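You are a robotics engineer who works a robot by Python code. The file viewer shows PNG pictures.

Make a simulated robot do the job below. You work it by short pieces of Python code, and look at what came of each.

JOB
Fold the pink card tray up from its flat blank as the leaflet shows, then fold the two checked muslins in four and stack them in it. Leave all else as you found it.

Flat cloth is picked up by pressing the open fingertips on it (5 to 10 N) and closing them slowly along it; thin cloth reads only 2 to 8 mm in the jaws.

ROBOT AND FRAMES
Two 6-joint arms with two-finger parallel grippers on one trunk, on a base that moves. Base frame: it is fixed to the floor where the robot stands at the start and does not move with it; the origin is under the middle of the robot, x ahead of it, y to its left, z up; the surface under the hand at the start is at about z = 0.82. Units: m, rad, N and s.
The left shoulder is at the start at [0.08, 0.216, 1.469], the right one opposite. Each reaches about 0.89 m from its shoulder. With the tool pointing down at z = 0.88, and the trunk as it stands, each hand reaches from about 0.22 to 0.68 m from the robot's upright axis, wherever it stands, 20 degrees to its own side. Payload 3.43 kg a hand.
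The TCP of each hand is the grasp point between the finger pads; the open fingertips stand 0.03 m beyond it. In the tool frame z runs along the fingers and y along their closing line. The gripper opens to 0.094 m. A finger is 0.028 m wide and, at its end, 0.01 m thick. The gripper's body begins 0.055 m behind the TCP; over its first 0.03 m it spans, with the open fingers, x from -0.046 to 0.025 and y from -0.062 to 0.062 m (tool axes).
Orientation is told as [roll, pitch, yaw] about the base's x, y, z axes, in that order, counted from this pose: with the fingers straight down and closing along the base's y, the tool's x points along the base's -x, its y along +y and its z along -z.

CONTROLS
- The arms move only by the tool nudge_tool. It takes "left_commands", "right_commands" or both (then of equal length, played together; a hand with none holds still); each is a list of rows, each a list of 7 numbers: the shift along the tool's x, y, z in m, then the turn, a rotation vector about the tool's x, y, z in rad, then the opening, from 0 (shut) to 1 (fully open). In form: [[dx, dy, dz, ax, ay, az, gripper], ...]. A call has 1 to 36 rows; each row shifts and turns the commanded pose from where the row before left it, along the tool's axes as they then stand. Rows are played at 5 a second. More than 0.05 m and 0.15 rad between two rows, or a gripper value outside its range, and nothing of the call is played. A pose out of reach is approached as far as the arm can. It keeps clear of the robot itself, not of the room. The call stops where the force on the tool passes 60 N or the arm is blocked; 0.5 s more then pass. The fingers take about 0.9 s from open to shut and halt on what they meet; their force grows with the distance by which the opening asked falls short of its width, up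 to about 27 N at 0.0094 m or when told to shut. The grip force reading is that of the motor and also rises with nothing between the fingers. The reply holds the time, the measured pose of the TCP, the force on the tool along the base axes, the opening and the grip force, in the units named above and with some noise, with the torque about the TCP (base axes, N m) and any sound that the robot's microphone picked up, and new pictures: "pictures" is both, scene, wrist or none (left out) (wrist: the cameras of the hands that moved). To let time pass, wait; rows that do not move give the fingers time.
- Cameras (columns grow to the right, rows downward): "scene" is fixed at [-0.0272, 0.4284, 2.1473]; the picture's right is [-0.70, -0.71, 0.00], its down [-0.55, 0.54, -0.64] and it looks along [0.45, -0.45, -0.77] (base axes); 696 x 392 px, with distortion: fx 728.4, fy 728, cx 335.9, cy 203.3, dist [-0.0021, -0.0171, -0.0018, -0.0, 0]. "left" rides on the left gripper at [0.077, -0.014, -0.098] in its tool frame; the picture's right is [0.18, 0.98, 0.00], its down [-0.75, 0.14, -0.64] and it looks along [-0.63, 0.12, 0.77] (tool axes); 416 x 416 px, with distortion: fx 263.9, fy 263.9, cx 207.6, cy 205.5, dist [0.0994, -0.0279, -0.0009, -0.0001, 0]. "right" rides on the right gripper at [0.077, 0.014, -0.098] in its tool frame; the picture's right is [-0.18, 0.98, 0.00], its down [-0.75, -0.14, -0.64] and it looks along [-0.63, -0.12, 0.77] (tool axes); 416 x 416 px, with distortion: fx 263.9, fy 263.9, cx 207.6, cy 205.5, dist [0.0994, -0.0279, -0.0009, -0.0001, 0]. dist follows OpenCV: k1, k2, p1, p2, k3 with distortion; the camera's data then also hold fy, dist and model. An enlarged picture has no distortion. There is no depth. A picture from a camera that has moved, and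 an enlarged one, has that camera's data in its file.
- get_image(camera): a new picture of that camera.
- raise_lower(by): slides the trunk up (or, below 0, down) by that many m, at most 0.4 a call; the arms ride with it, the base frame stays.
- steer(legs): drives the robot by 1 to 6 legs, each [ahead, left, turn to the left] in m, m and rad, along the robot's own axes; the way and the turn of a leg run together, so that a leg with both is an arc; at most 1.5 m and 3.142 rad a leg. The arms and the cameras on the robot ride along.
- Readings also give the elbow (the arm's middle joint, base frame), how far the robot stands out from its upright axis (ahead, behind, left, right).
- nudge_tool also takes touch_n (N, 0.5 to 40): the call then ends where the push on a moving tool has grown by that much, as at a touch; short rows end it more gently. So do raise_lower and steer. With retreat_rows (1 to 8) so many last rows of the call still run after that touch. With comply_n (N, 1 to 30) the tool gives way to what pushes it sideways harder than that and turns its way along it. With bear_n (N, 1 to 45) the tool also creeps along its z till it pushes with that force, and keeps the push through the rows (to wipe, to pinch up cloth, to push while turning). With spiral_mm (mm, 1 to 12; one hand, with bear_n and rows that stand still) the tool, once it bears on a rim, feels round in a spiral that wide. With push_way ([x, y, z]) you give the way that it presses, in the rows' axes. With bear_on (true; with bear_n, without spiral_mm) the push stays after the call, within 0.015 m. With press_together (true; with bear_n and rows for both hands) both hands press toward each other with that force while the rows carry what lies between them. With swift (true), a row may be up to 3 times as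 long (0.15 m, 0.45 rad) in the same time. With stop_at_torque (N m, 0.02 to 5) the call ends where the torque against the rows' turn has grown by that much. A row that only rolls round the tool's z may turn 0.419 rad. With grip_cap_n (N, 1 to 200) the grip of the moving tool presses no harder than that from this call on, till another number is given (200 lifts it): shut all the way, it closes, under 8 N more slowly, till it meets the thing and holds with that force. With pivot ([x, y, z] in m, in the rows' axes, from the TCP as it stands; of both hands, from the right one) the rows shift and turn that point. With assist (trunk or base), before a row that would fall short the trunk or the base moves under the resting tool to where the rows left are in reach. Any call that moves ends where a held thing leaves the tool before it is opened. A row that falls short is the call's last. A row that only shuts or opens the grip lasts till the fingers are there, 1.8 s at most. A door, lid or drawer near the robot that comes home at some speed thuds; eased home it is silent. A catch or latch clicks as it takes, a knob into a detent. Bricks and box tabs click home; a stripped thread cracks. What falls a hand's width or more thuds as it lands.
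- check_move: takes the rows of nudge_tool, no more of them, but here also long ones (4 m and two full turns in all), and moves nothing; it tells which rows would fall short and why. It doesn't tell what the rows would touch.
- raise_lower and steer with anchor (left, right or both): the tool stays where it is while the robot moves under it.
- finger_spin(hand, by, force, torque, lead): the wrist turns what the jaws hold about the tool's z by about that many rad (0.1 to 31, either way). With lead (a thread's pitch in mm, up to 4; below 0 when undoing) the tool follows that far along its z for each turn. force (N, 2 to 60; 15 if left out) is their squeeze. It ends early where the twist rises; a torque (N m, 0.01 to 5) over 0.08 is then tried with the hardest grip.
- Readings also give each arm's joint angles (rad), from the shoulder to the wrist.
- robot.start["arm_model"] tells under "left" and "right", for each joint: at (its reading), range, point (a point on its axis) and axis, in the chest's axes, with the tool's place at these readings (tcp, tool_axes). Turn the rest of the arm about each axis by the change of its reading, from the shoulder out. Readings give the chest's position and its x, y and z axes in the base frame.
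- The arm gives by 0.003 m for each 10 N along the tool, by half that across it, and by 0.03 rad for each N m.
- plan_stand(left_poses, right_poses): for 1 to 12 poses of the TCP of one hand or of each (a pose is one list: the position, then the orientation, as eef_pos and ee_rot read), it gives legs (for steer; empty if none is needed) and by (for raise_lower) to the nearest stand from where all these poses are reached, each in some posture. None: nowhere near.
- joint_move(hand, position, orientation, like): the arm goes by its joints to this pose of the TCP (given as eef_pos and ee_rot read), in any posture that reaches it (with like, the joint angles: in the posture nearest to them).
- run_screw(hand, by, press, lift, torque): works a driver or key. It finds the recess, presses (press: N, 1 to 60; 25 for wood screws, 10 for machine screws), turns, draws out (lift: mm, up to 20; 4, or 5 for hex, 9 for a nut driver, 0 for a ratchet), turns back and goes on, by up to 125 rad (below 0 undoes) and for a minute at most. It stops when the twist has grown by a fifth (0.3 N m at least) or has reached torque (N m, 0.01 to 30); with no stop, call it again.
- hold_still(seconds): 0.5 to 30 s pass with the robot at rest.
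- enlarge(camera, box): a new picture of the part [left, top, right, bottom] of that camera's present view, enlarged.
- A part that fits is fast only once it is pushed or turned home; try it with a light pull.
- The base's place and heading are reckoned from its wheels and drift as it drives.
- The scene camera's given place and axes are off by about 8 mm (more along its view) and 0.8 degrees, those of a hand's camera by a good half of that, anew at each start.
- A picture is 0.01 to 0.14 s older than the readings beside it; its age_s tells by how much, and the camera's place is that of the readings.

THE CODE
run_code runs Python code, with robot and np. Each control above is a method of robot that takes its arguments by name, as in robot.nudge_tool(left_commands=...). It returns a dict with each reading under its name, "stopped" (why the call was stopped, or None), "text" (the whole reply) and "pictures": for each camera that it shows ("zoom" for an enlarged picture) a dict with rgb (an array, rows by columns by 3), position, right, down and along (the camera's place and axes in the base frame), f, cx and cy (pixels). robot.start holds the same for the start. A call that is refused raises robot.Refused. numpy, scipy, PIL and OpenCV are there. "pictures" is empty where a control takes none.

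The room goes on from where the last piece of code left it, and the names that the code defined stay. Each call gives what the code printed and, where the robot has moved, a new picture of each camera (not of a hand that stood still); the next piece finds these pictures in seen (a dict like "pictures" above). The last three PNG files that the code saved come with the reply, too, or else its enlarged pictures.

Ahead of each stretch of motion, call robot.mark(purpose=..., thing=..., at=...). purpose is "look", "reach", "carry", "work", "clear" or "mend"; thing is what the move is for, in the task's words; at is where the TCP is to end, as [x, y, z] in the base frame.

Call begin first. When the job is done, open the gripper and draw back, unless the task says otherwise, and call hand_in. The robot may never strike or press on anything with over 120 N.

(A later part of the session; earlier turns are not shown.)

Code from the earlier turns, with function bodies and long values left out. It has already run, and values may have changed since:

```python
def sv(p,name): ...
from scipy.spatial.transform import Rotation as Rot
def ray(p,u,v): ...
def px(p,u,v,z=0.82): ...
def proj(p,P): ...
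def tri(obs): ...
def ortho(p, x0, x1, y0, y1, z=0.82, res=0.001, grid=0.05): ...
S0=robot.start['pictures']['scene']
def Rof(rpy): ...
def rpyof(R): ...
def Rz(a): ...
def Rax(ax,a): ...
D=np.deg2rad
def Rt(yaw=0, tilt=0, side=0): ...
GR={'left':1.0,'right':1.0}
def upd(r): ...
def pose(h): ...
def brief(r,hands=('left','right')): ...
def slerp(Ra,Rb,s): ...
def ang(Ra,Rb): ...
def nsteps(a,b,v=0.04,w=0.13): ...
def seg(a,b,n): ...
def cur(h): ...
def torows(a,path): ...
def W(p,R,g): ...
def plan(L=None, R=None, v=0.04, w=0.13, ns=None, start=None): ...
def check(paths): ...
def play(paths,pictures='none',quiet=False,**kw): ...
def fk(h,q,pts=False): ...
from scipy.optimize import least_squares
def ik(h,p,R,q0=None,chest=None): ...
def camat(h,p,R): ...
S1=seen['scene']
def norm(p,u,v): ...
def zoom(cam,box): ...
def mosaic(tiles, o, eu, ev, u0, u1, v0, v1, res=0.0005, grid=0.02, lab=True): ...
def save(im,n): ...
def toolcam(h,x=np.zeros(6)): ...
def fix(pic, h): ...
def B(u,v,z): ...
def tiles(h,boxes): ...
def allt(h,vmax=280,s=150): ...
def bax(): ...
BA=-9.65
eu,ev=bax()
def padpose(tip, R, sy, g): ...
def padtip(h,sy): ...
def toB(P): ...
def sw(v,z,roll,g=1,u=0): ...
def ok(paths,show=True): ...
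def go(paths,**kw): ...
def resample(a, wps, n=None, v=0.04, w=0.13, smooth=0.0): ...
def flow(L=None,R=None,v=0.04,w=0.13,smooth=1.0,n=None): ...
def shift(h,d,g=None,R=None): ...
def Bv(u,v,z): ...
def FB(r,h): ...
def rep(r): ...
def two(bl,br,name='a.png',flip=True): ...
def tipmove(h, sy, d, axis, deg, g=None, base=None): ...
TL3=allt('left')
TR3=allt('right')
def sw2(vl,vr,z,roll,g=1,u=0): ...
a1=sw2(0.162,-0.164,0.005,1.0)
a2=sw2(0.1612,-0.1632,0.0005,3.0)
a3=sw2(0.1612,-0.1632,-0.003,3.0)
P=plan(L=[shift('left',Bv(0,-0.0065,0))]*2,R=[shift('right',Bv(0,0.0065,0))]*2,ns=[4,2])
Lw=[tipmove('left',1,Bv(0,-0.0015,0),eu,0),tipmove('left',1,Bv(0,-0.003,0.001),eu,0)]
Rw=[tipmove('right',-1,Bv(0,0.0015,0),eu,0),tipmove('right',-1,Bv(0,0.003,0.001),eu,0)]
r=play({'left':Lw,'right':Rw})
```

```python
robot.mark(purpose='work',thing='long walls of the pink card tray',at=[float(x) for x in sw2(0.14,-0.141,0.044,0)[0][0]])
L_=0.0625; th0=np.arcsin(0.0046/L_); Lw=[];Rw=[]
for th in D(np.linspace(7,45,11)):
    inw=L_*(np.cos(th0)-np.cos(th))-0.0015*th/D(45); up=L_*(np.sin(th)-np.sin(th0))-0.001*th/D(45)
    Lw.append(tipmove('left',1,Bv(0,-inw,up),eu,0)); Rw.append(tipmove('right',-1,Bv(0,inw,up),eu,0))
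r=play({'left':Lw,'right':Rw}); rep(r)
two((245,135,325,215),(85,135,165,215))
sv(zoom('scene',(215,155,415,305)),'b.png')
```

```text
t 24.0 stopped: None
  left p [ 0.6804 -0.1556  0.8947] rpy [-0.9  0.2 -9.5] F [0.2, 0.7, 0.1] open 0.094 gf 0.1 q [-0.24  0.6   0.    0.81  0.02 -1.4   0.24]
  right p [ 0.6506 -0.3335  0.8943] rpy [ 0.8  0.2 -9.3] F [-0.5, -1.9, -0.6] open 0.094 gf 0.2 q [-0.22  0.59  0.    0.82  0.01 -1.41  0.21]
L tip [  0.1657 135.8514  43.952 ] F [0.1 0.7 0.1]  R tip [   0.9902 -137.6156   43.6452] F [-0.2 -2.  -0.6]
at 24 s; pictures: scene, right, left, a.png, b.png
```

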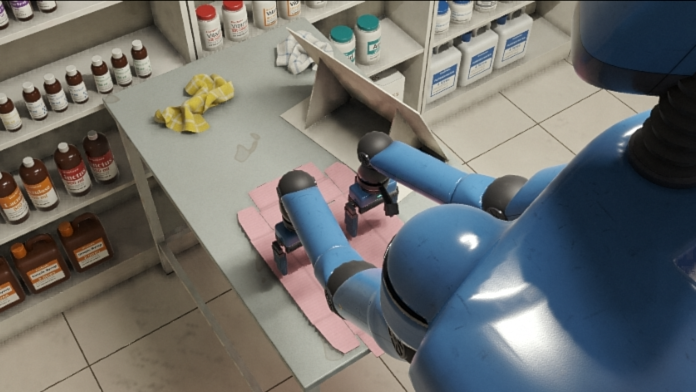

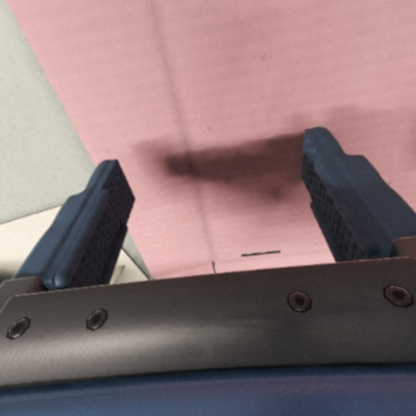

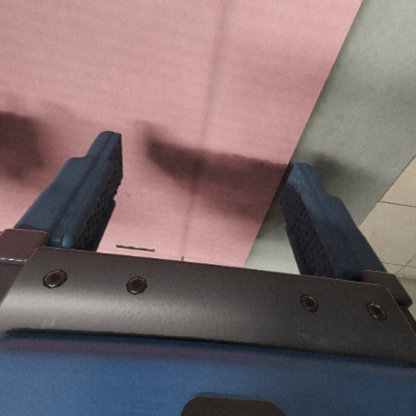

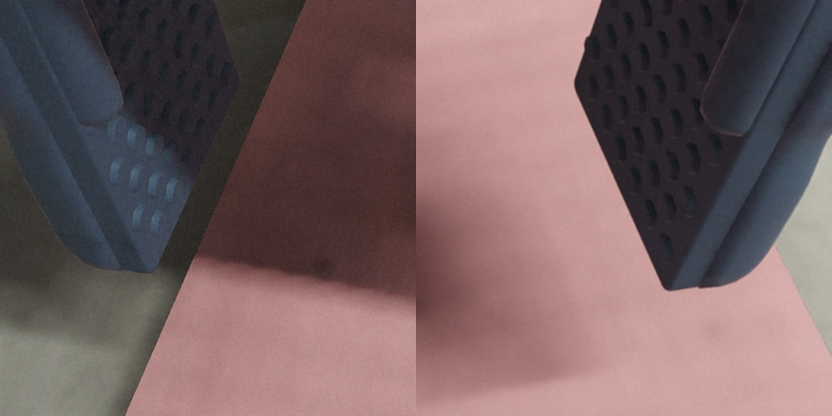

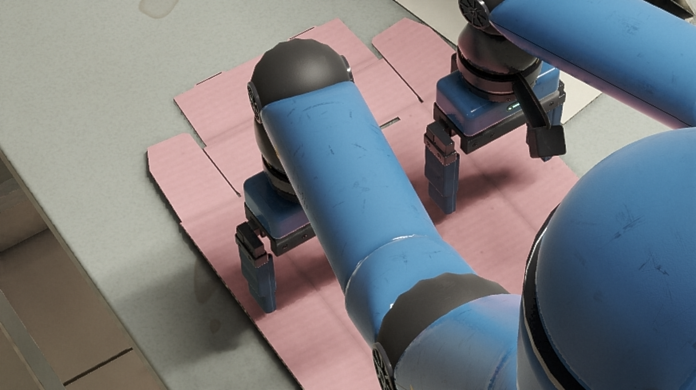

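```python
TL4=allt('left'); TR4=allt('right')
save(mosaic(TL4,B(0,0,0.002),eu,ev,-0.1,0.16,-0.02,0.18,res=0.0003,grid=0.01),'a.png')
save(mosaic(TR4,B(0,0,0.002),eu,ev,-0.1,0.16,-0.21,-0.01,res=0.0003,grid=0.01),'b.png')
TS4=[zoom('scene',b) for b in [(225,155,375,240),(225,225,375,310),(330,200,480,285),(290,280,440,365)]]
save(mosaic(TS4,[0.65,-0.237,0.822],np.array([np.cos(D(-10)),np.sin(D(-10)),0]),np.array([-np.sin(D(-10)),np.cos(D(-10)),0]),-0.3,0.3,-0.2,0.18,res=0.0005),'c.png')
```

```text
at 24 s; pictures: a.png, b.png, c.png
```

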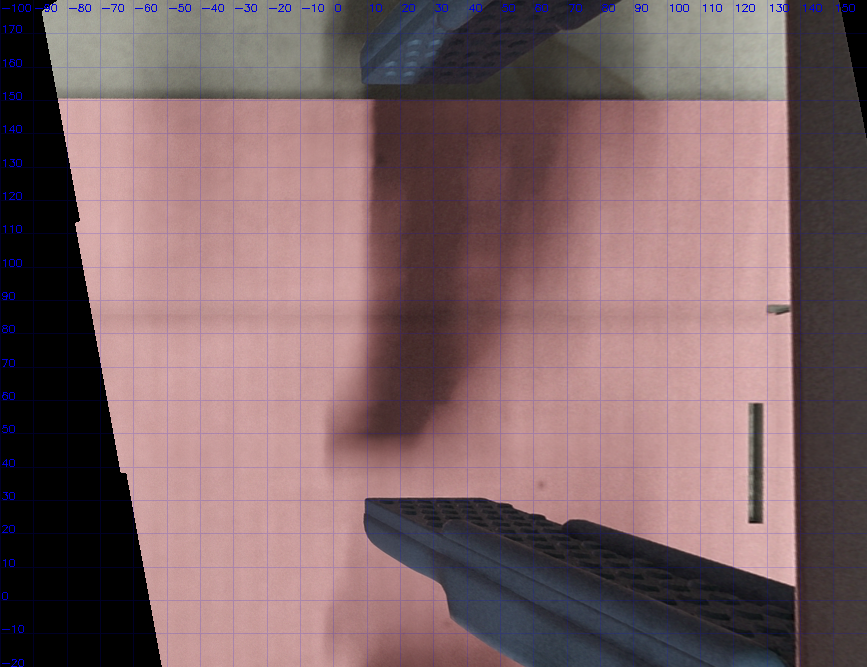

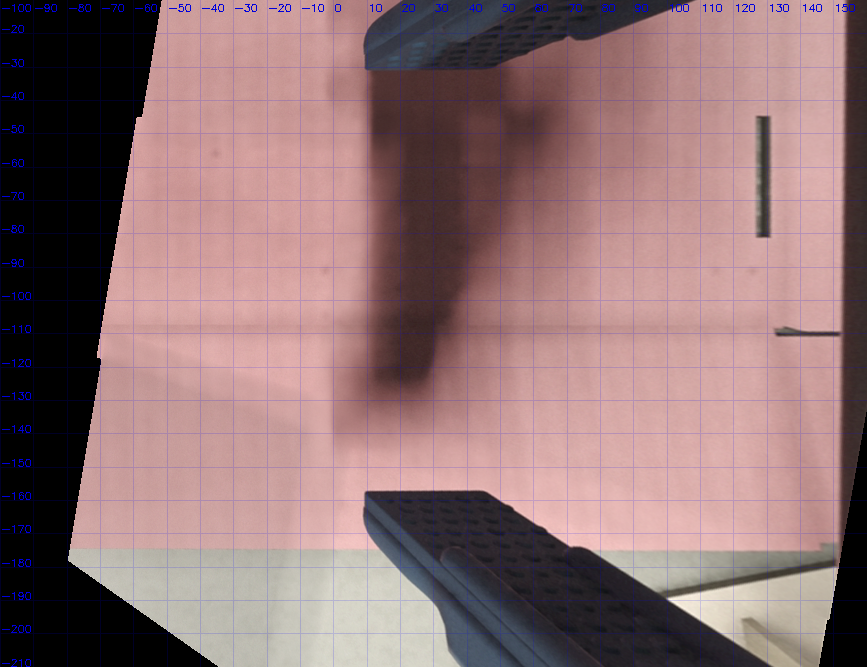

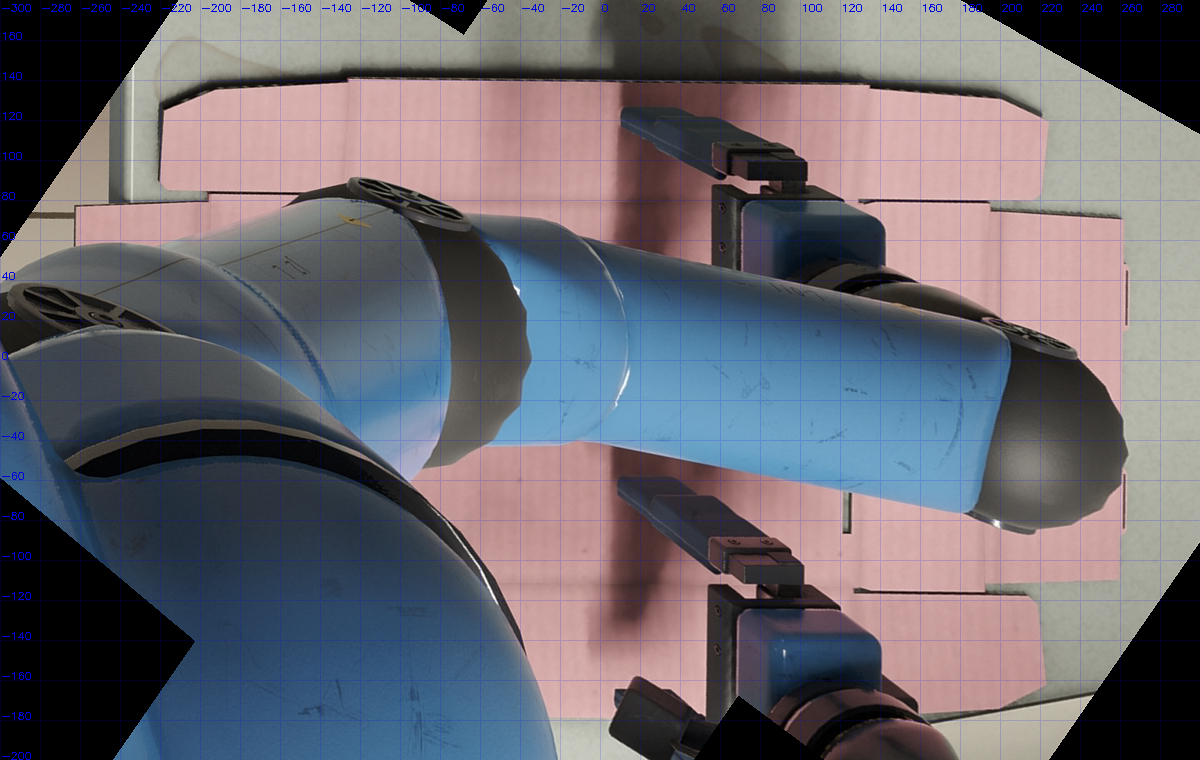

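```python
BC=B(0,-0.0108,0)
VC=0.0963
def side_wp(h,v,z,roll,g=1,u=0):
    s=1 if h=='left' else -1
    return padpose(B(u,s*v,z),Rt(BA,0,-s*roll),s,g)
robot.mark(purpose='mend',thing='long walls of the pink card tray',at=[float(x) for x in side_wp('left',0.16,0.001,2)[0]])
P=flow(L=[side_wp('left',0.166,0.028,2),side_wp('left',0.1655,0.0016,2.2)],R=[side_wp('right',0.166,0.032,2),side_wp('right',0.1645,0.003,2)],v=0.012,smooth=0.6)
r=go(P); rep(r)
robot.mark(purpose='work',thing='long walls of the pink card tray',at=[float(x) for x in side_wp('left',0.137,0.042,0)[0]])
P={}
for h,th0,z0 in (('left',5,0.0016),('right',11,0.003)):
    mg=L_*np.sin(D(th0))-z0; w=[]
    w.append(side_wp(h,VC+L_*np.cos(D(th0)),z0,2.2)); w.append(side_wp(h,VC+L_*np.cos(D(th0))-0.0035,z0,2.2))
    for s in np.linspace(0,1,11)[1:]:
        th=D(th0+(50-th0)*s)
        w.append(side_wp(h,VC+L_*np.cos(th)+0.001*np.sin(th)-0.0035,L_*np.sin(th)-mg,2.2))
    P[h]=w
r=play(P); rep(r)
two((245,115,345,215),(65,115,165,215))
sv(zoom('scene',(215,155,415,305)),'b.png')
```

```text
t 25.8 stopped: None
  left p [ 0.683  -0.1358  0.8533] rpy [-1.9 -0.2 -9.6] F [-1.2, 0.5, 1.4] open 0.094 gf 0.1 q [-0.19  0.65  0.    0.57  0.03 -1.21  0.18]
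  right p [ 0.643  -0.371   0.8547] rpy [ 1.5 -0.4 -9.6] F [-0.1, -1.3, -0.6] open 0.094 gf 0.1 q [-0.15  0.61  0.    0.65  0.03 -1.25  0.14]
L tip [ -0.31   166.078    1.7658] F [-1.3  0.3  1.4]  R tip [  -0.1547 -164.6878    3.489 ] F [ 0.1 -1.3 -0.6]
t 28.6 stopped: None
  left p [ 0.6791 -0.1649  0.8965] rpy [-1.7  0.1 -9.5] F [2.6, 7.0, 1.9] open 0.094 gf 0.6 q [-0.25  0.6   0.    0.8   0.03 -1.4   0.24]
  right p [ 0.6482 -0.3438  0.891 ] rpy [ 1.9  0.3 -9.7] F [-2.4, -10.4, -1.4] open 0.094 gf 0.8 q [-0.2   0.58  0.    0.82  0.04 -1.4   0.19]
L tip [  0.4736 136.8301  45.1038] F [1.4 7.3 1.9]  R tip [  -0.01   -136.7814   39.466 ] F [ -0.6 -10.7  -1.4]
at 29 s; pictures: scene, right, left, a.png, b.png
```

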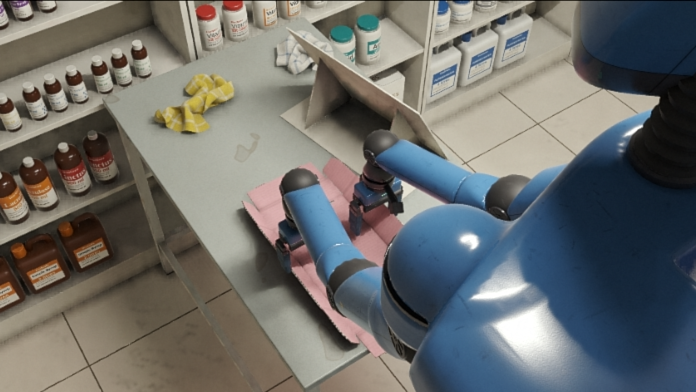

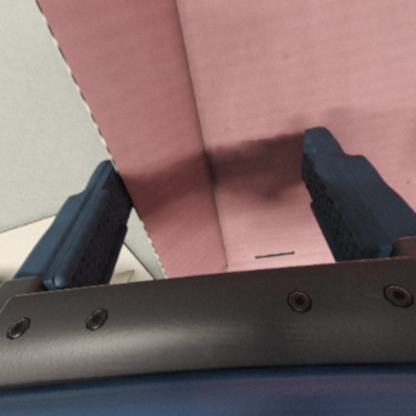

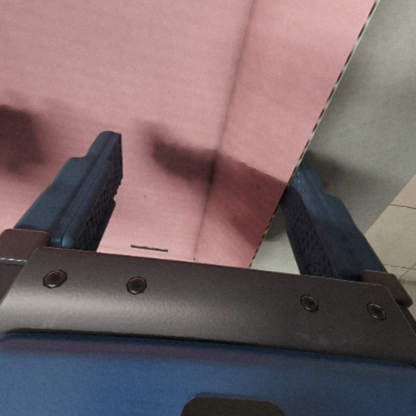

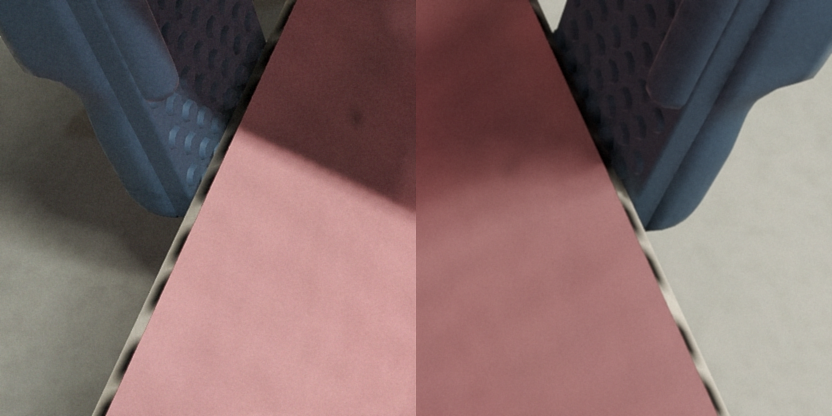

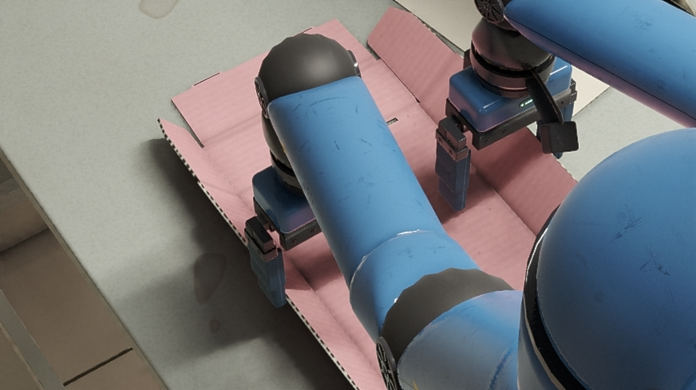

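```python
def side_c(h,vc,z,roll,g,u=0):
    s=1 if h=='left' else -1
    return side_wp(h,vc+0.047*g,z,roll,g,u)
robot.mark(purpose='work',thing='long walls of the pink card tray',at=[float(x) for x in side_c('left',0.074,0.042,2,0.13)[0]])
P={}
for h,z0 in (('left',0.0451),('right',0.0395)):
    w=[side_c(h,0.0898-0.0035*k,z0+(0.048-z0)*np.sqrt(k/4),1.9,1) for k in (1,2,3,4)]
    for s in np.linspace(0,1,11)[1:]:
        w.append(side_c(h,0.0758+(0.0745-0.0758)*s,0.048-0.007*min(1,s*1.5),1.9,1-0.87*s))
    w+= [w[-1]]*2
    P[h]=w
r=go(P); rep(r)
sv(zoom('scene',(215,155,415,305)),'b.png')
```

```text
t 32.9 stopped: None
  left p [ 0.6751 -0.1798  0.8904] rpy [ -2.2   0.  -10. ] F [1.5, 5.0, 0.5] open 0.0133 gf 3.1 q [-0.27  0.62  0.    0.75  0.04 -1.36  0.26]
  right p [ 0.6509 -0.3283  0.8911] rpy [ 2.2  0.3 -9.9] F [-2.9, -9.2, -0.9] open 0.013 gf 3.2 q [-0.22  0.59  0.    0.8   0.04 -1.39  0.22]
L tip [-0.7615 80.8971 40.169 ] F [0.6 5.2 0.5]  R tip [  0.0621 -80.4185  40.8751] F [-1.3 -9.6 -0.9]
at 33 s; pictures: scene, right, left, b.png
```

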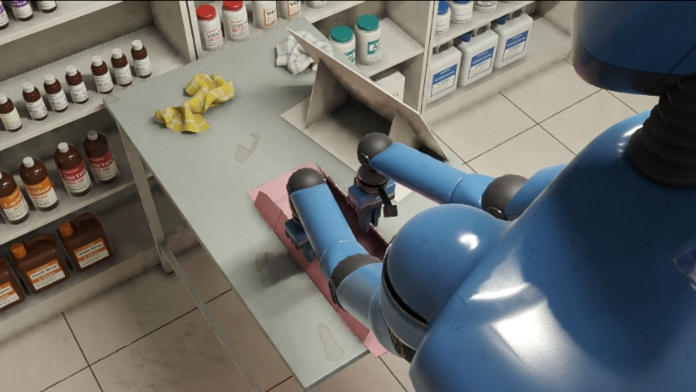

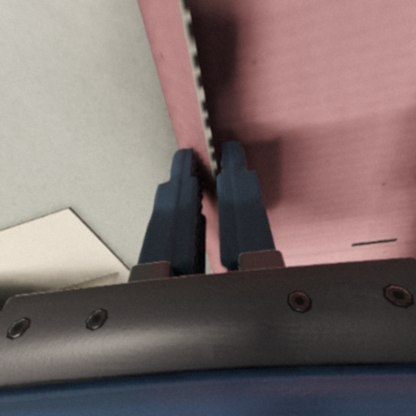

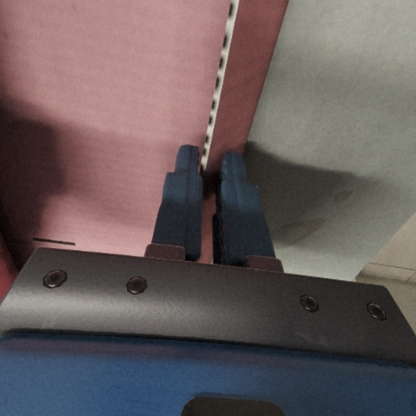

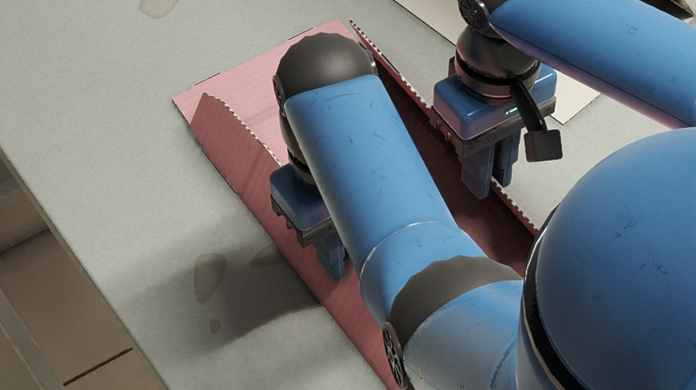

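```python
robot.mark(purpose='work',thing='long walls of the pink card tray',at=[float(x) for x in pose('left')[0]])
P=plan(L=[shift('left',Bv(0,0.004,0),g=0.85)],R=[shift('right',Bv(0,-0.004,0),g=0.85)],ns=[5])
r=play(P); rep(r)
TL5=allt('left'); TR5=allt('right')
def pair(zs,u0,u1,name):
    a=mosaic(TL5,B(0,0,zs),eu,ev,u0,u1,0.04,0.14,res=0.0003,grid=0.01); b=mosaic(TR5,B(0,0,zs),eu,ev,u0,u1,-0.14,-0.04,res=0.0003,grid=0.01); save(np.vstack([a,b]),name)
pair(0.002,-0.1,0.16,'a.png'); pair(0.063,-0.1,0.16,'b.png')
sv(zoom('scene',(215,155,415,305)),'c.png')
```

```text
t 35.4 stopped: None
  left p [ 0.6757 -0.1786  0.8906] rpy [ -2.4   0.1 -10.1] F [1.2, 0.3, 2.3] open 0.0803 gf 0.0 q [-0.27  0.62  0.    0.76  0.04 -1.36  0.25]
  right p [ 0.6502 -0.3304  0.8912] rpy [ 2.3 -0.1 -9.9] F [0.9, -3.7, -0.5] open 0.0799 gf 0.1 q [-0.22  0.58  0.    0.82  0.04 -1.39  0.22]
L tip [ -0.1763 115.5296  38.9407] F [1.1 0.5 2.3]  R tip [  -0.2144 -115.9695   39.6265] F [ 1.5 -3.5 -0.5]
at 35 s; pictures: scene, right, left, a.png, b.png, c.png
```

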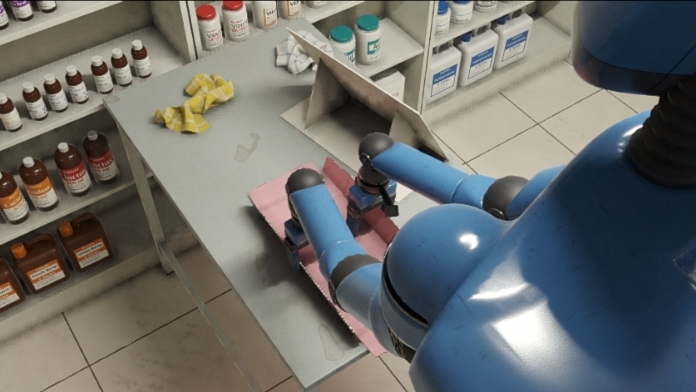

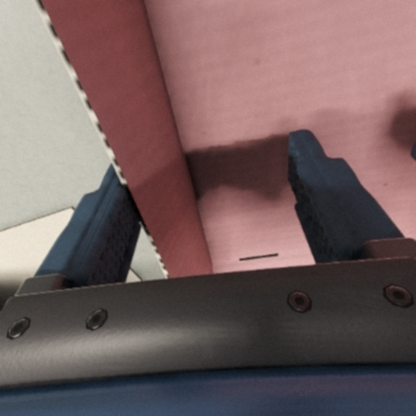

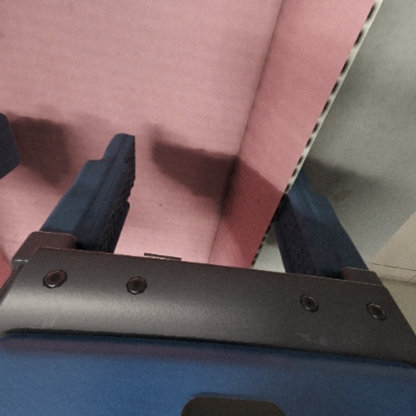

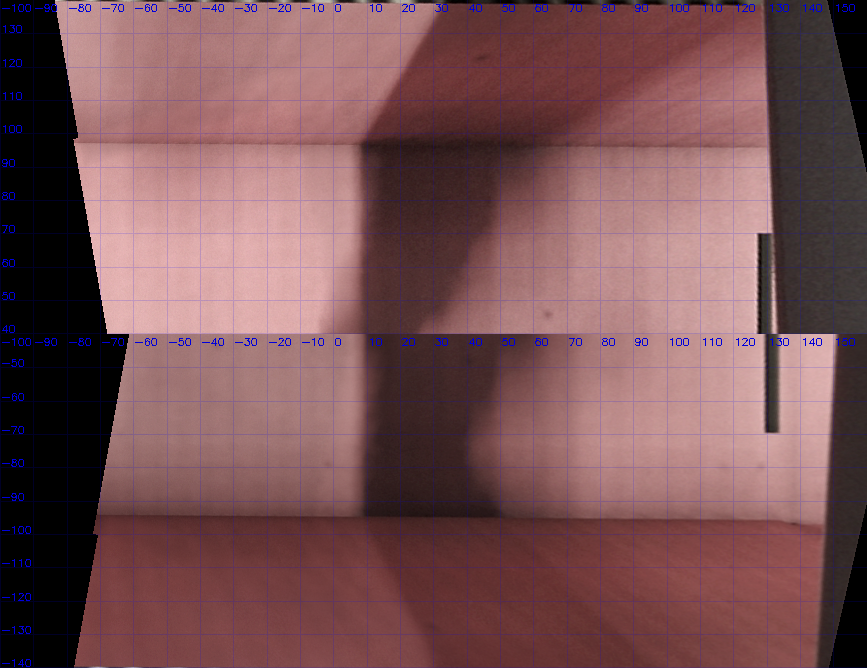

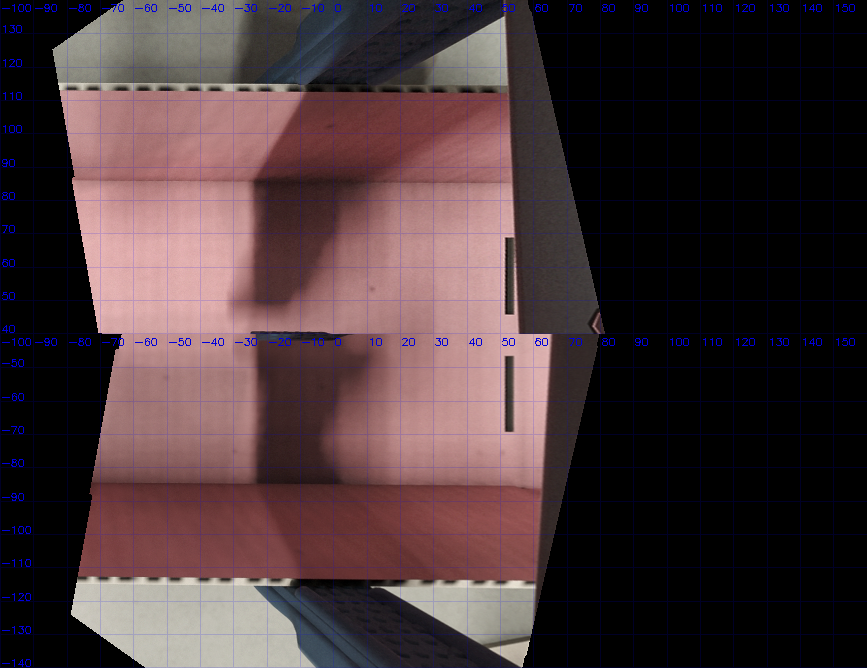

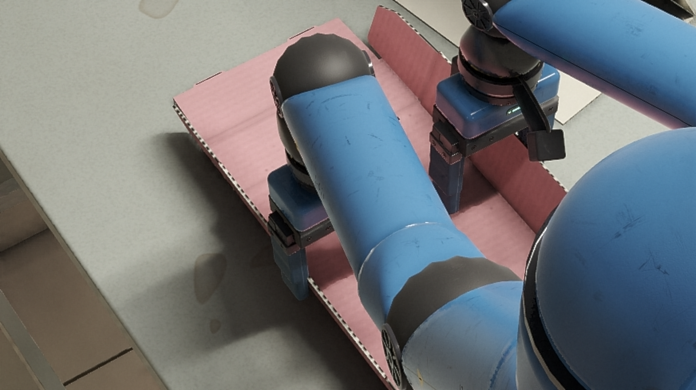

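```python
P=plan(L=[shift('left',Bv(0,0.010,0),g=1)],R=[shift('right',Bv(0,-0.010,0),g=1)],ns=[3])
r=play(P); rep(r)
TL5=allt('left'); TR5=allt('right')
pair(0.002,-0.1,0.16,'a.png'); pair(0.060,-0.1,0.16,'b.png')
```

```text
t 36.4 stopped: None
  left p [ 0.6781 -0.1689  0.891 ] rpy [ -2.5   0.1 -10.1] F [0.3, 1.4, 0.2] open 0.094 gf 0.1 q [-0.25  0.61  0.    0.77  0.04 -1.37  0.24]
  right p [ 0.6491 -0.3396  0.8911] rpy [ 2.4  0.  -9.9] F [-0.1, -3.3, -2.1] open 0.094 gf 0.1 q [-0.2   0.58  0.    0.83  0.04 -1.4   0.2 ]
L tip [  0.6144 132.2745  38.9618] F [0.1 1.4 0.2]  R tip [   0.1483 -132.2039   39.153 ] F [ 0.5 -3.3 -2.1]
at 36 s; pictures: scene, right, left, a.png, b.png
```

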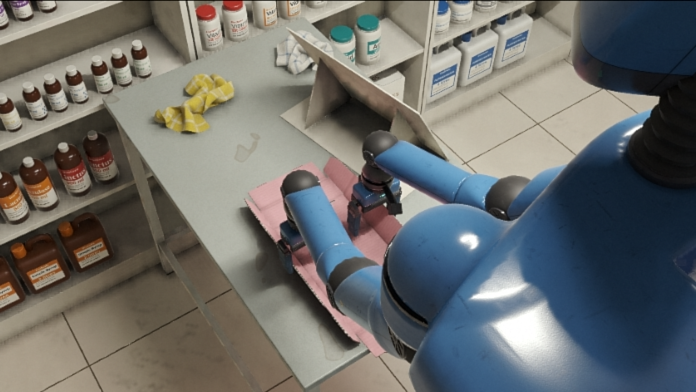

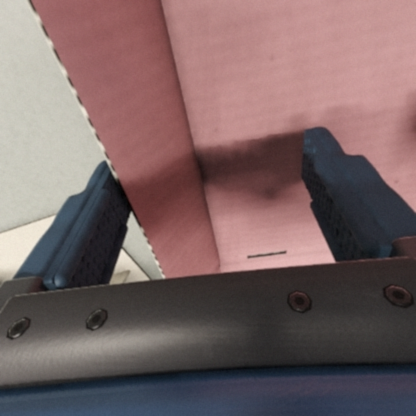

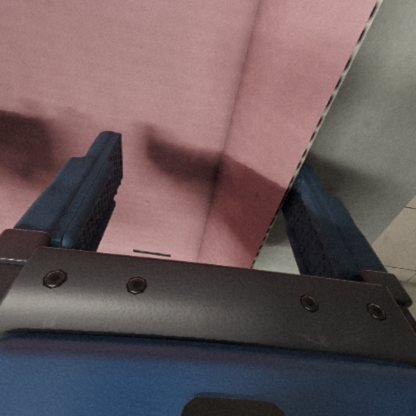

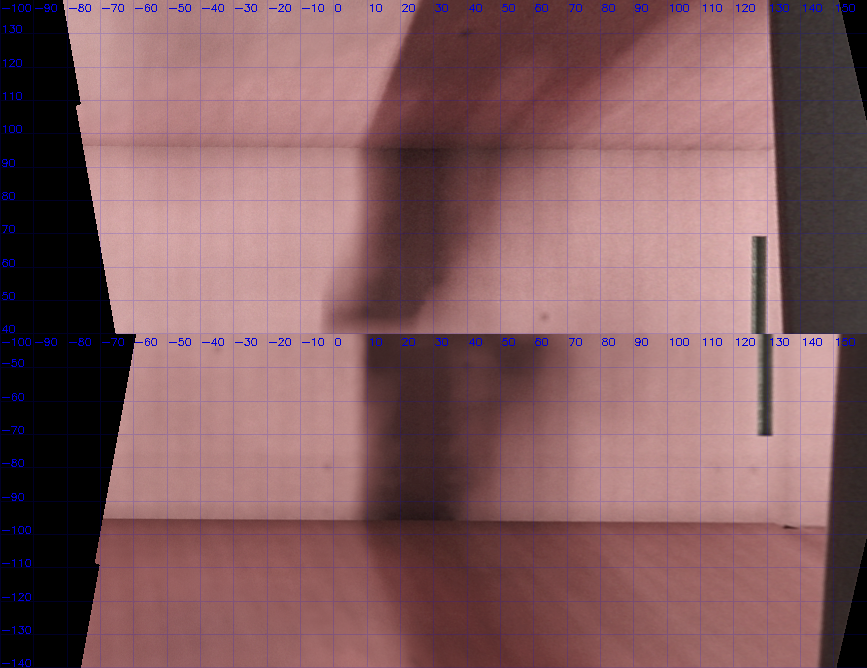

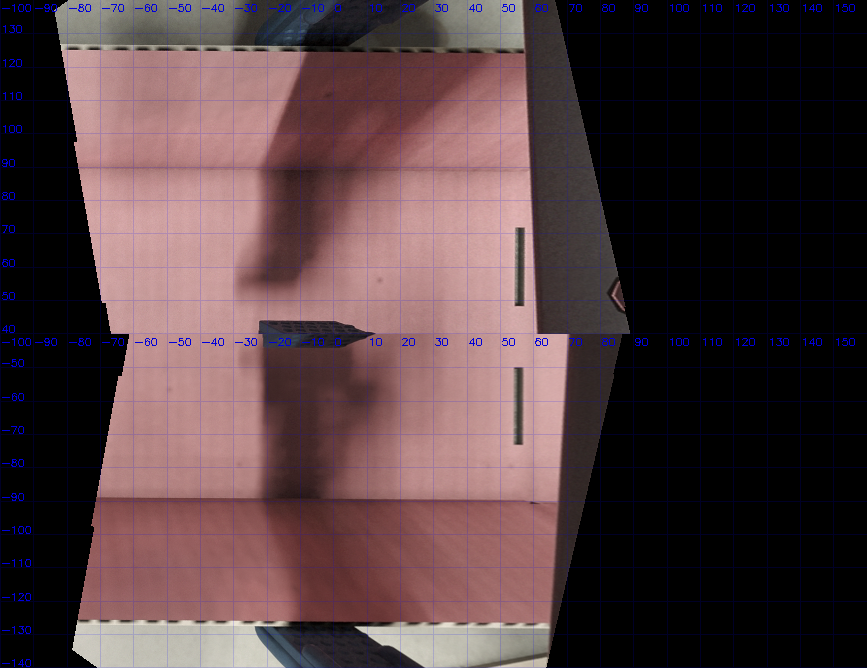

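```python
def wall_wp(h,th,roll,g,s=0.045,lead=0.0):
    t=0.0015-lead; a=D(th)
    return side_wp(h,VC+s*np.cos(a)+t*np.sin(a),0.002+s*np.sin(a)-t*np.cos(a),roll,g)
robot.mark(purpose='work',thing='long walls of the pink card tray',at=[float(x) for x in wall_wp('left',155,25,0.3)[0]])
fw=[(62,2,0.85),(72,2,0.68),(82,3,0.52),(92,5,0.38),(102,7,0.3),(111,10,0.3),(120,13,0.3),(128,16,0.3),(136,19,0.3),(143,22,0.3),(149,24,0.3),(153,25,0.3),(155,25,0.3)]
P={h:[wall_wp(h,th,rl,g,lead=0.002 if th>100 else (-0.003 if th<85 else 0)) for th,rl,g in fw] for h in ('left','right')}
for h in P: P[h]+= [P[h][-1]]*3
r=go(P,pictures='none'); rep(r)
TL5=allt('left'); TR5=allt('right')
pair(0.028,-0.1,0.16,'a.png')
sv(zoom('scene',(215,155,415,305)),'c.png')
```

```text
t 39.9 stopped: None
  left p [ 0.6722 -0.1949  0.8826] rpy [-24.1  -0.3  -9.6] F [1.1, 12.5, 17.9] open 0.029 gf 1.5 q [-0.16  0.62  0.    0.65  0.44 -1.23  0.02]
  right p [ 0.6533 -0.3129  0.8833] rpy [24.4 -0.5 -9.6] F [-3.8, -12.1, 16.5] open 0.029 gf 1.3 q [-0.11  0.6   0.    0.69  0.44 -1.27 -0.02]
L tip [-0.9593 60.993  29.2942] F [-1.  12.5 17.9]  R tip [  0.3224 -60.2863  29.9907] F [ -1.7 -12.6  16.5]
at 42 s; pictures: scene, right, left, a.png, c.png
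```

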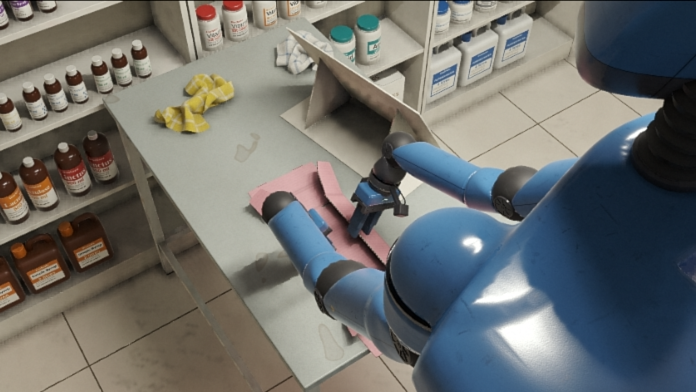

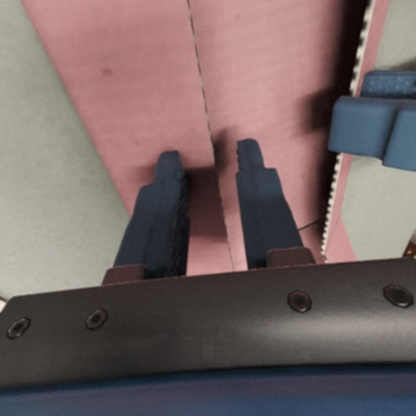

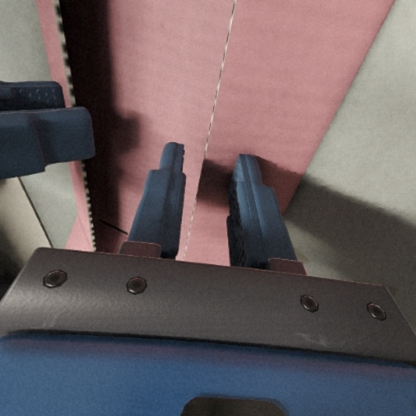

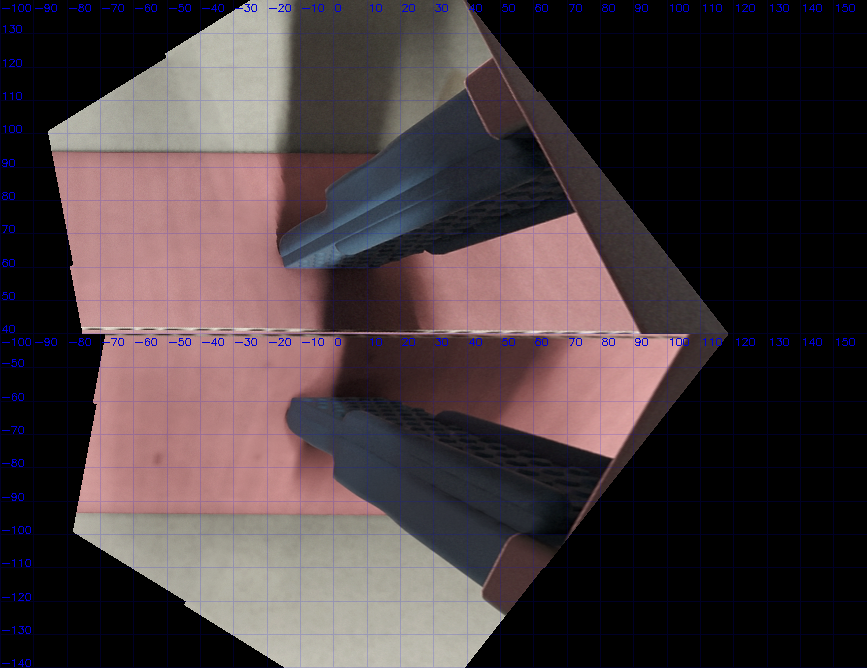

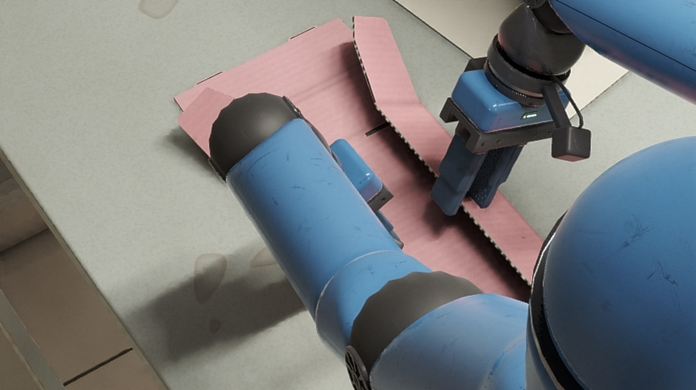

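```python
bw=[(138,20,0.3),(126,15,0.3),(113,10,0.35),(100,6,0.5),(88,3,0.7),(76,2,0.9),(66,2,1.0)]
P={h:[wall_wp(h,th,rl,g) for th,rl,g in bw] for h in ('left','right')}
robot.mark(purpose='work',thing='long walls of the pink card tray',at=[float(x) for x in P['left'][-1][0]])
r=play(P); rep(r)
r=upd(robot.hold_still(seconds=1.0))
TL5=allt('left'); TR5=allt('right')
pair(0.002,-0.1,0.16,'a.png'); pair(0.063,-0.1,0.16,'b.png')
sv(zoom('scene',(215,155,415,305)),'c.png')
```

```text
t 43.9 stopped: None
  left p [ 0.675  -0.1898  0.8851] rpy [-2.9  0.2 -9.5] F [-0.1, 0.3, 0.2] open 0.0938 gf 0.1 q [-0.28  0.65  0.    0.68  0.05 -1.32  0.27]
  right p [ 0.6514 -0.319   0.8845] rpy [ 2.8  0.2 -9.6] F [0.2, -1.8, -1.0] open 0.0934 gf 0.1 q [-0.23  0.6   0.    0.76  0.05 -1.35  0.22]
L tip [  0.5408 110.8257  32.7484] F [-0.1  0.3  0.2]  R tip [  -0.9382 -110.986    32.2489] F [ 0.5 -1.7 -1. ]
at 45 s; pictures: scene, right, left, a.png, b.png, c.png
```

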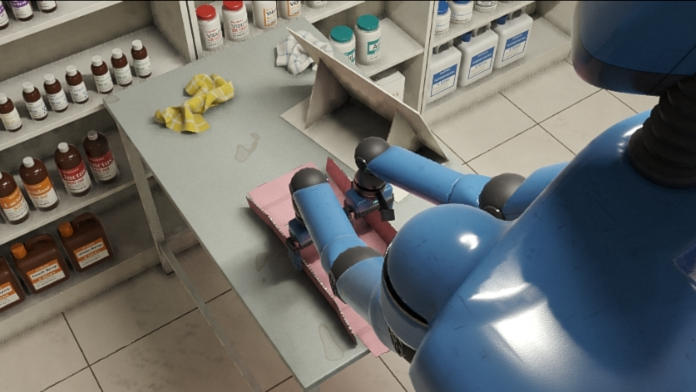

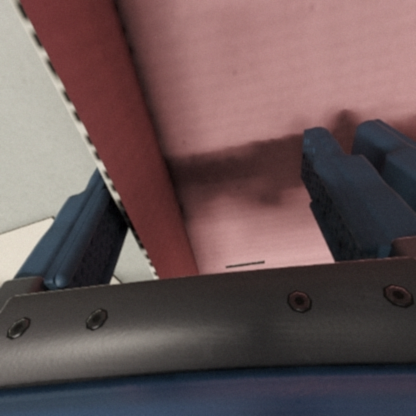

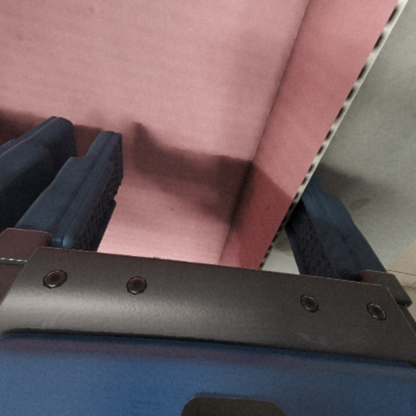

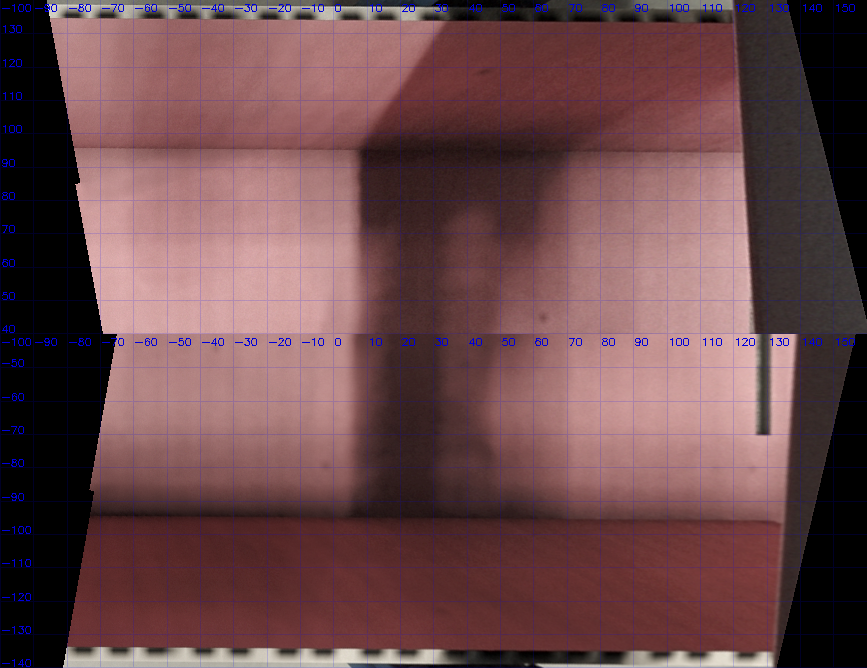

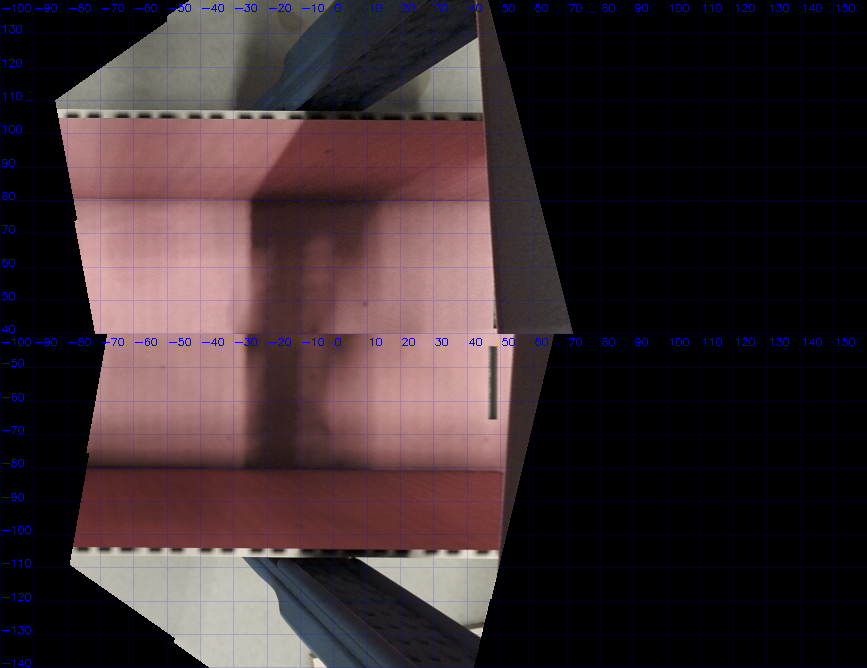

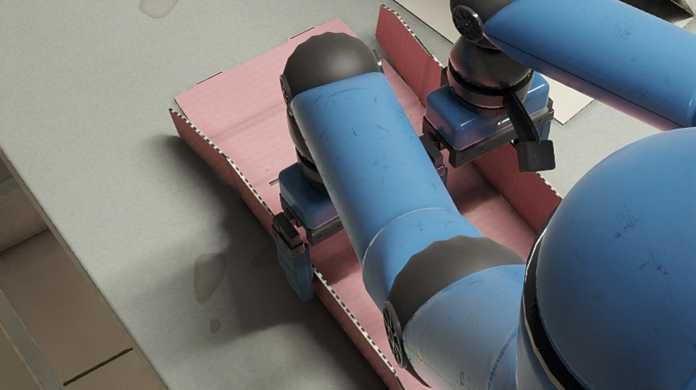

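```python
def m2w(o,a,u,v,z=0.8227): return np.array([o[0],o[1],z])+Rz(D(a))@np.array([u,v,0])/1000
so=[(-126.5,45.5),(-127.5,-56),(124.7,43.3),(123.5,-58.3)]; ho=[(-127.2,53),(-126.6,-48.7),(123.5,54.5),(124,-47)]
SUV=proj(S0,[m2w((0.65,-0.237),-10,*x,z=0.822) for x in so]); SP=np.array([m2w((0.667,-0.247),-10,*x) for x in ho])
def sfix(p,x=None):
    x=SX if x is None else x
    c=dict(p); Q=Rot.from_rotvec(x[3:]).as_matrix(); c['position']=np.array(p['position'])+x[:3]
    for k in ('right','down','along'): c[k]=Q@np.array(p[k])
    return c
s=least_squares(lambda x:np.r_[(proj(sfix(S0,x),SP)-SUV).ravel()/0.25,x[:3]/0.007,x[3:]/0.01],np.zeros(6)); SX=s.x; print(SX,s.fun[:8]*0.25)
Sc=sfix(seen['scene']); 
TC={n:px(sfix(S1),u,v,0.8204) for n,(u,v) in dict(FL=(103,98),FR=(303,14),NR=(541,243),NL=(304.5,388)).items()}; print(TC)
print('left cam NL corner',px(fix(robot.start['pictures']['left'],'left'),191,48,0.8204))
def sall(boxes): return [sfix(zoom('scene',b)) for b in boxes]
TS6=sall([(x,y,x+200,y+113) for x in (90,270) for y in (0,93,186,279)])
save(mosaic(TS6,B(0,0,0.0004),-ev,eu,-0.3,0.5,-0.3,0.85,res=0.0011,grid=0.05),'a.png')
```

```text
[ 0.0089 -0.0051 -0.003  -0.0045 -0.0001  0.0147] [-0.0402 -0.1094  0.0137 -0.0832  0.0425  0.0611 -0.0212  0.1314]
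{'FL': array([ 1.4646, -0.1437,  0.8204]), 'FR': array([ 1.3707, -0.7816,  0.8204]), 'NR': array([ 0.3645, -0.5947,  0.8204]), 'NL': array([0.4742, 0.0287, 0.8204])}
left cam NL corner [0.4712 0.0286 0.8204]
at 45 s; pictures: a.png
```

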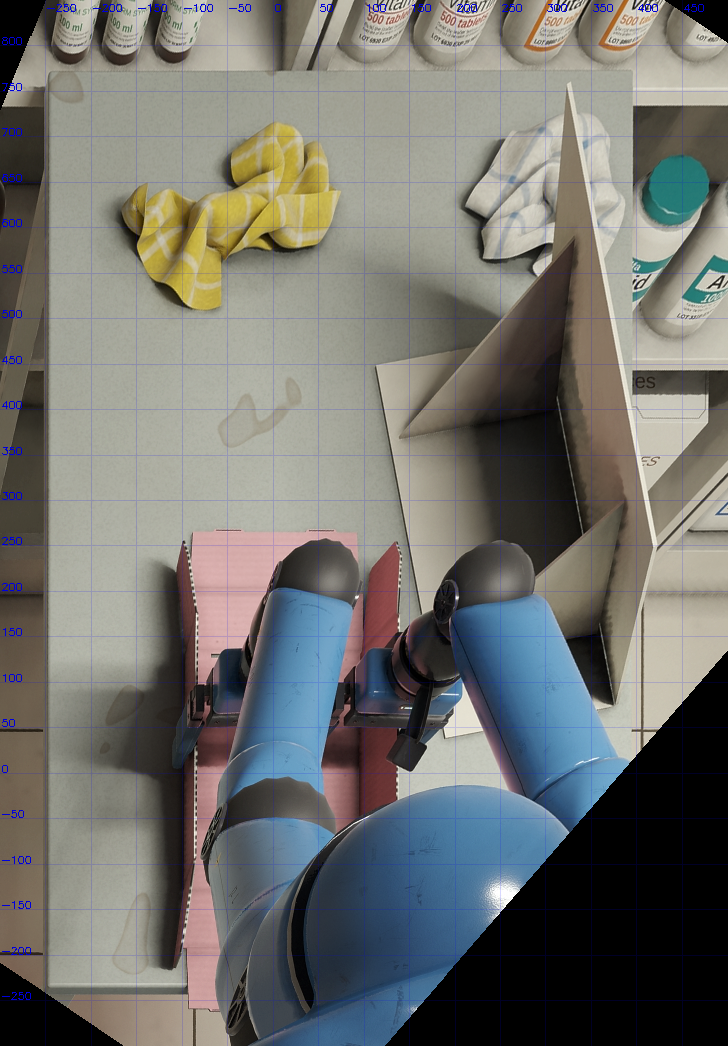

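```python
CMD={}
def sync(h=None):
    for k in ([h] if h else ['left','right']): CMD[k]=pose(k)
sync()
def cur(h): return (CMD[h][0].copy(),CMD[h][1].copy(),GR[h])
def shift(h,d,g=None,R=None):
    p,Q,g0=cur(h); return W(p+np.array(d),Q if R is None else R,g0 if g is None else g)
def play(paths,pictures='none',quiet=False,**kw):
    n=len(next(iter(paths.values()))); rows={h:torows(cur(h),p) for h,p in paths.items()}
    for i in range(0,n,36):
        k={h+'_commands':rows[h][i:i+36] for h in rows}
        if pictures!='none' and i+36>=n: k['pictures']=pictures
        r=upd(robot.nudge_tool(**k,**kw))
        for h in rows:
            GR[h]=k[h+'_commands'][-1][6]; w=paths[h][min(i+36,n)-1]; CMD[h]=(w[0].copy(),w[1].copy())
        if r['stopped'] or 'out of reach' in r['text'] or 'bear_n' in kw or 'comply_n' in kw:
            for h in rows: sync(h)
            if r['stopped'] or 'out of reach' in r['text']: break
    if not quiet: brief(r,list(rows))
    return r
TO=np.array([0.4725,0.0286,0.8204]); TA=-9.8
def T(a,b,z=0): return TO+Rz(D(TA))@np.array([a,-b,0])+np.array([0,0,z])
def toT(P): q=Rz(-D(TA))@(np.array(P)-TO); return q*np.array([1,-1,1])
BC0,BA0=BC.copy(),BA; BC1=T(0.165,0.165); BC1[2]=0.82; BA1=TA+45
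robot.mark(purpose='carry',thing='pink card tray',at=[float(x) for x in BC1+Rz(D(BA1))@np.array([0,0.094,0.065])])
P={h:[] for h in CMD}
for h in P: P[h]+=seg(cur(h),side_c(h,0.0925,0.036,0,0.075),6)+[side_c(h,0.0925,0.036,0,0.075)]*2
for s in np.linspace(0,1,13)[1:]:
    e=0.5-0.5*np.cos(np.pi*s); BC=BC0+(BC1-BC0)*e; BA=BA0+(BA1-BA0)*e
    for h in P: P[h].append(side_c(h,0.0925,0.036,0,0.075))
eu,ev=bax()
r=go(P); rep(r)
TS7=sall([(x,y,x+200,y+113) for x in (200,330) for y in (186,279)])
save(mosaic(TS7,T(0,0,0.002),-Rz(D(TA))[:,1],Rz(D(TA))[:,0],-0.12,0.5,-0.12,0.5,res=0.0007,grid=0.05),'a.png')
```

```text
t 48.8 stopped: stopped in row 19 (right hand): the held thing left the tool; the commanded pose is now the measured one
  left p [ 0.5609 -0.0895  0.8858] rpy [ 0.1 -0.3 32.2] F [0.8, 1.9, -0.1] open 0.0083 gf 0.6 q [-0.22  0.14  0.    1.48 -0.   -1.61  0.94]
  right p [ 0.6603 -0.2459  0.8861] rpy [-0.2  0.1 32.4] F [0.8, -2.7, 0.0] open 0.0119 gf 0.5 q [-0.38  0.74  0.    0.52 -0.   -1.26 -0.35]
L tip [ 4.529  90.0802 35.8087] F [ 1.7  1.1 -0.1]  R tip [  -5.1241 -105.275    36.1241] F [-0.9 -2.7  0. ]
at 49 s; pictures: scene, right, left, a.png
```

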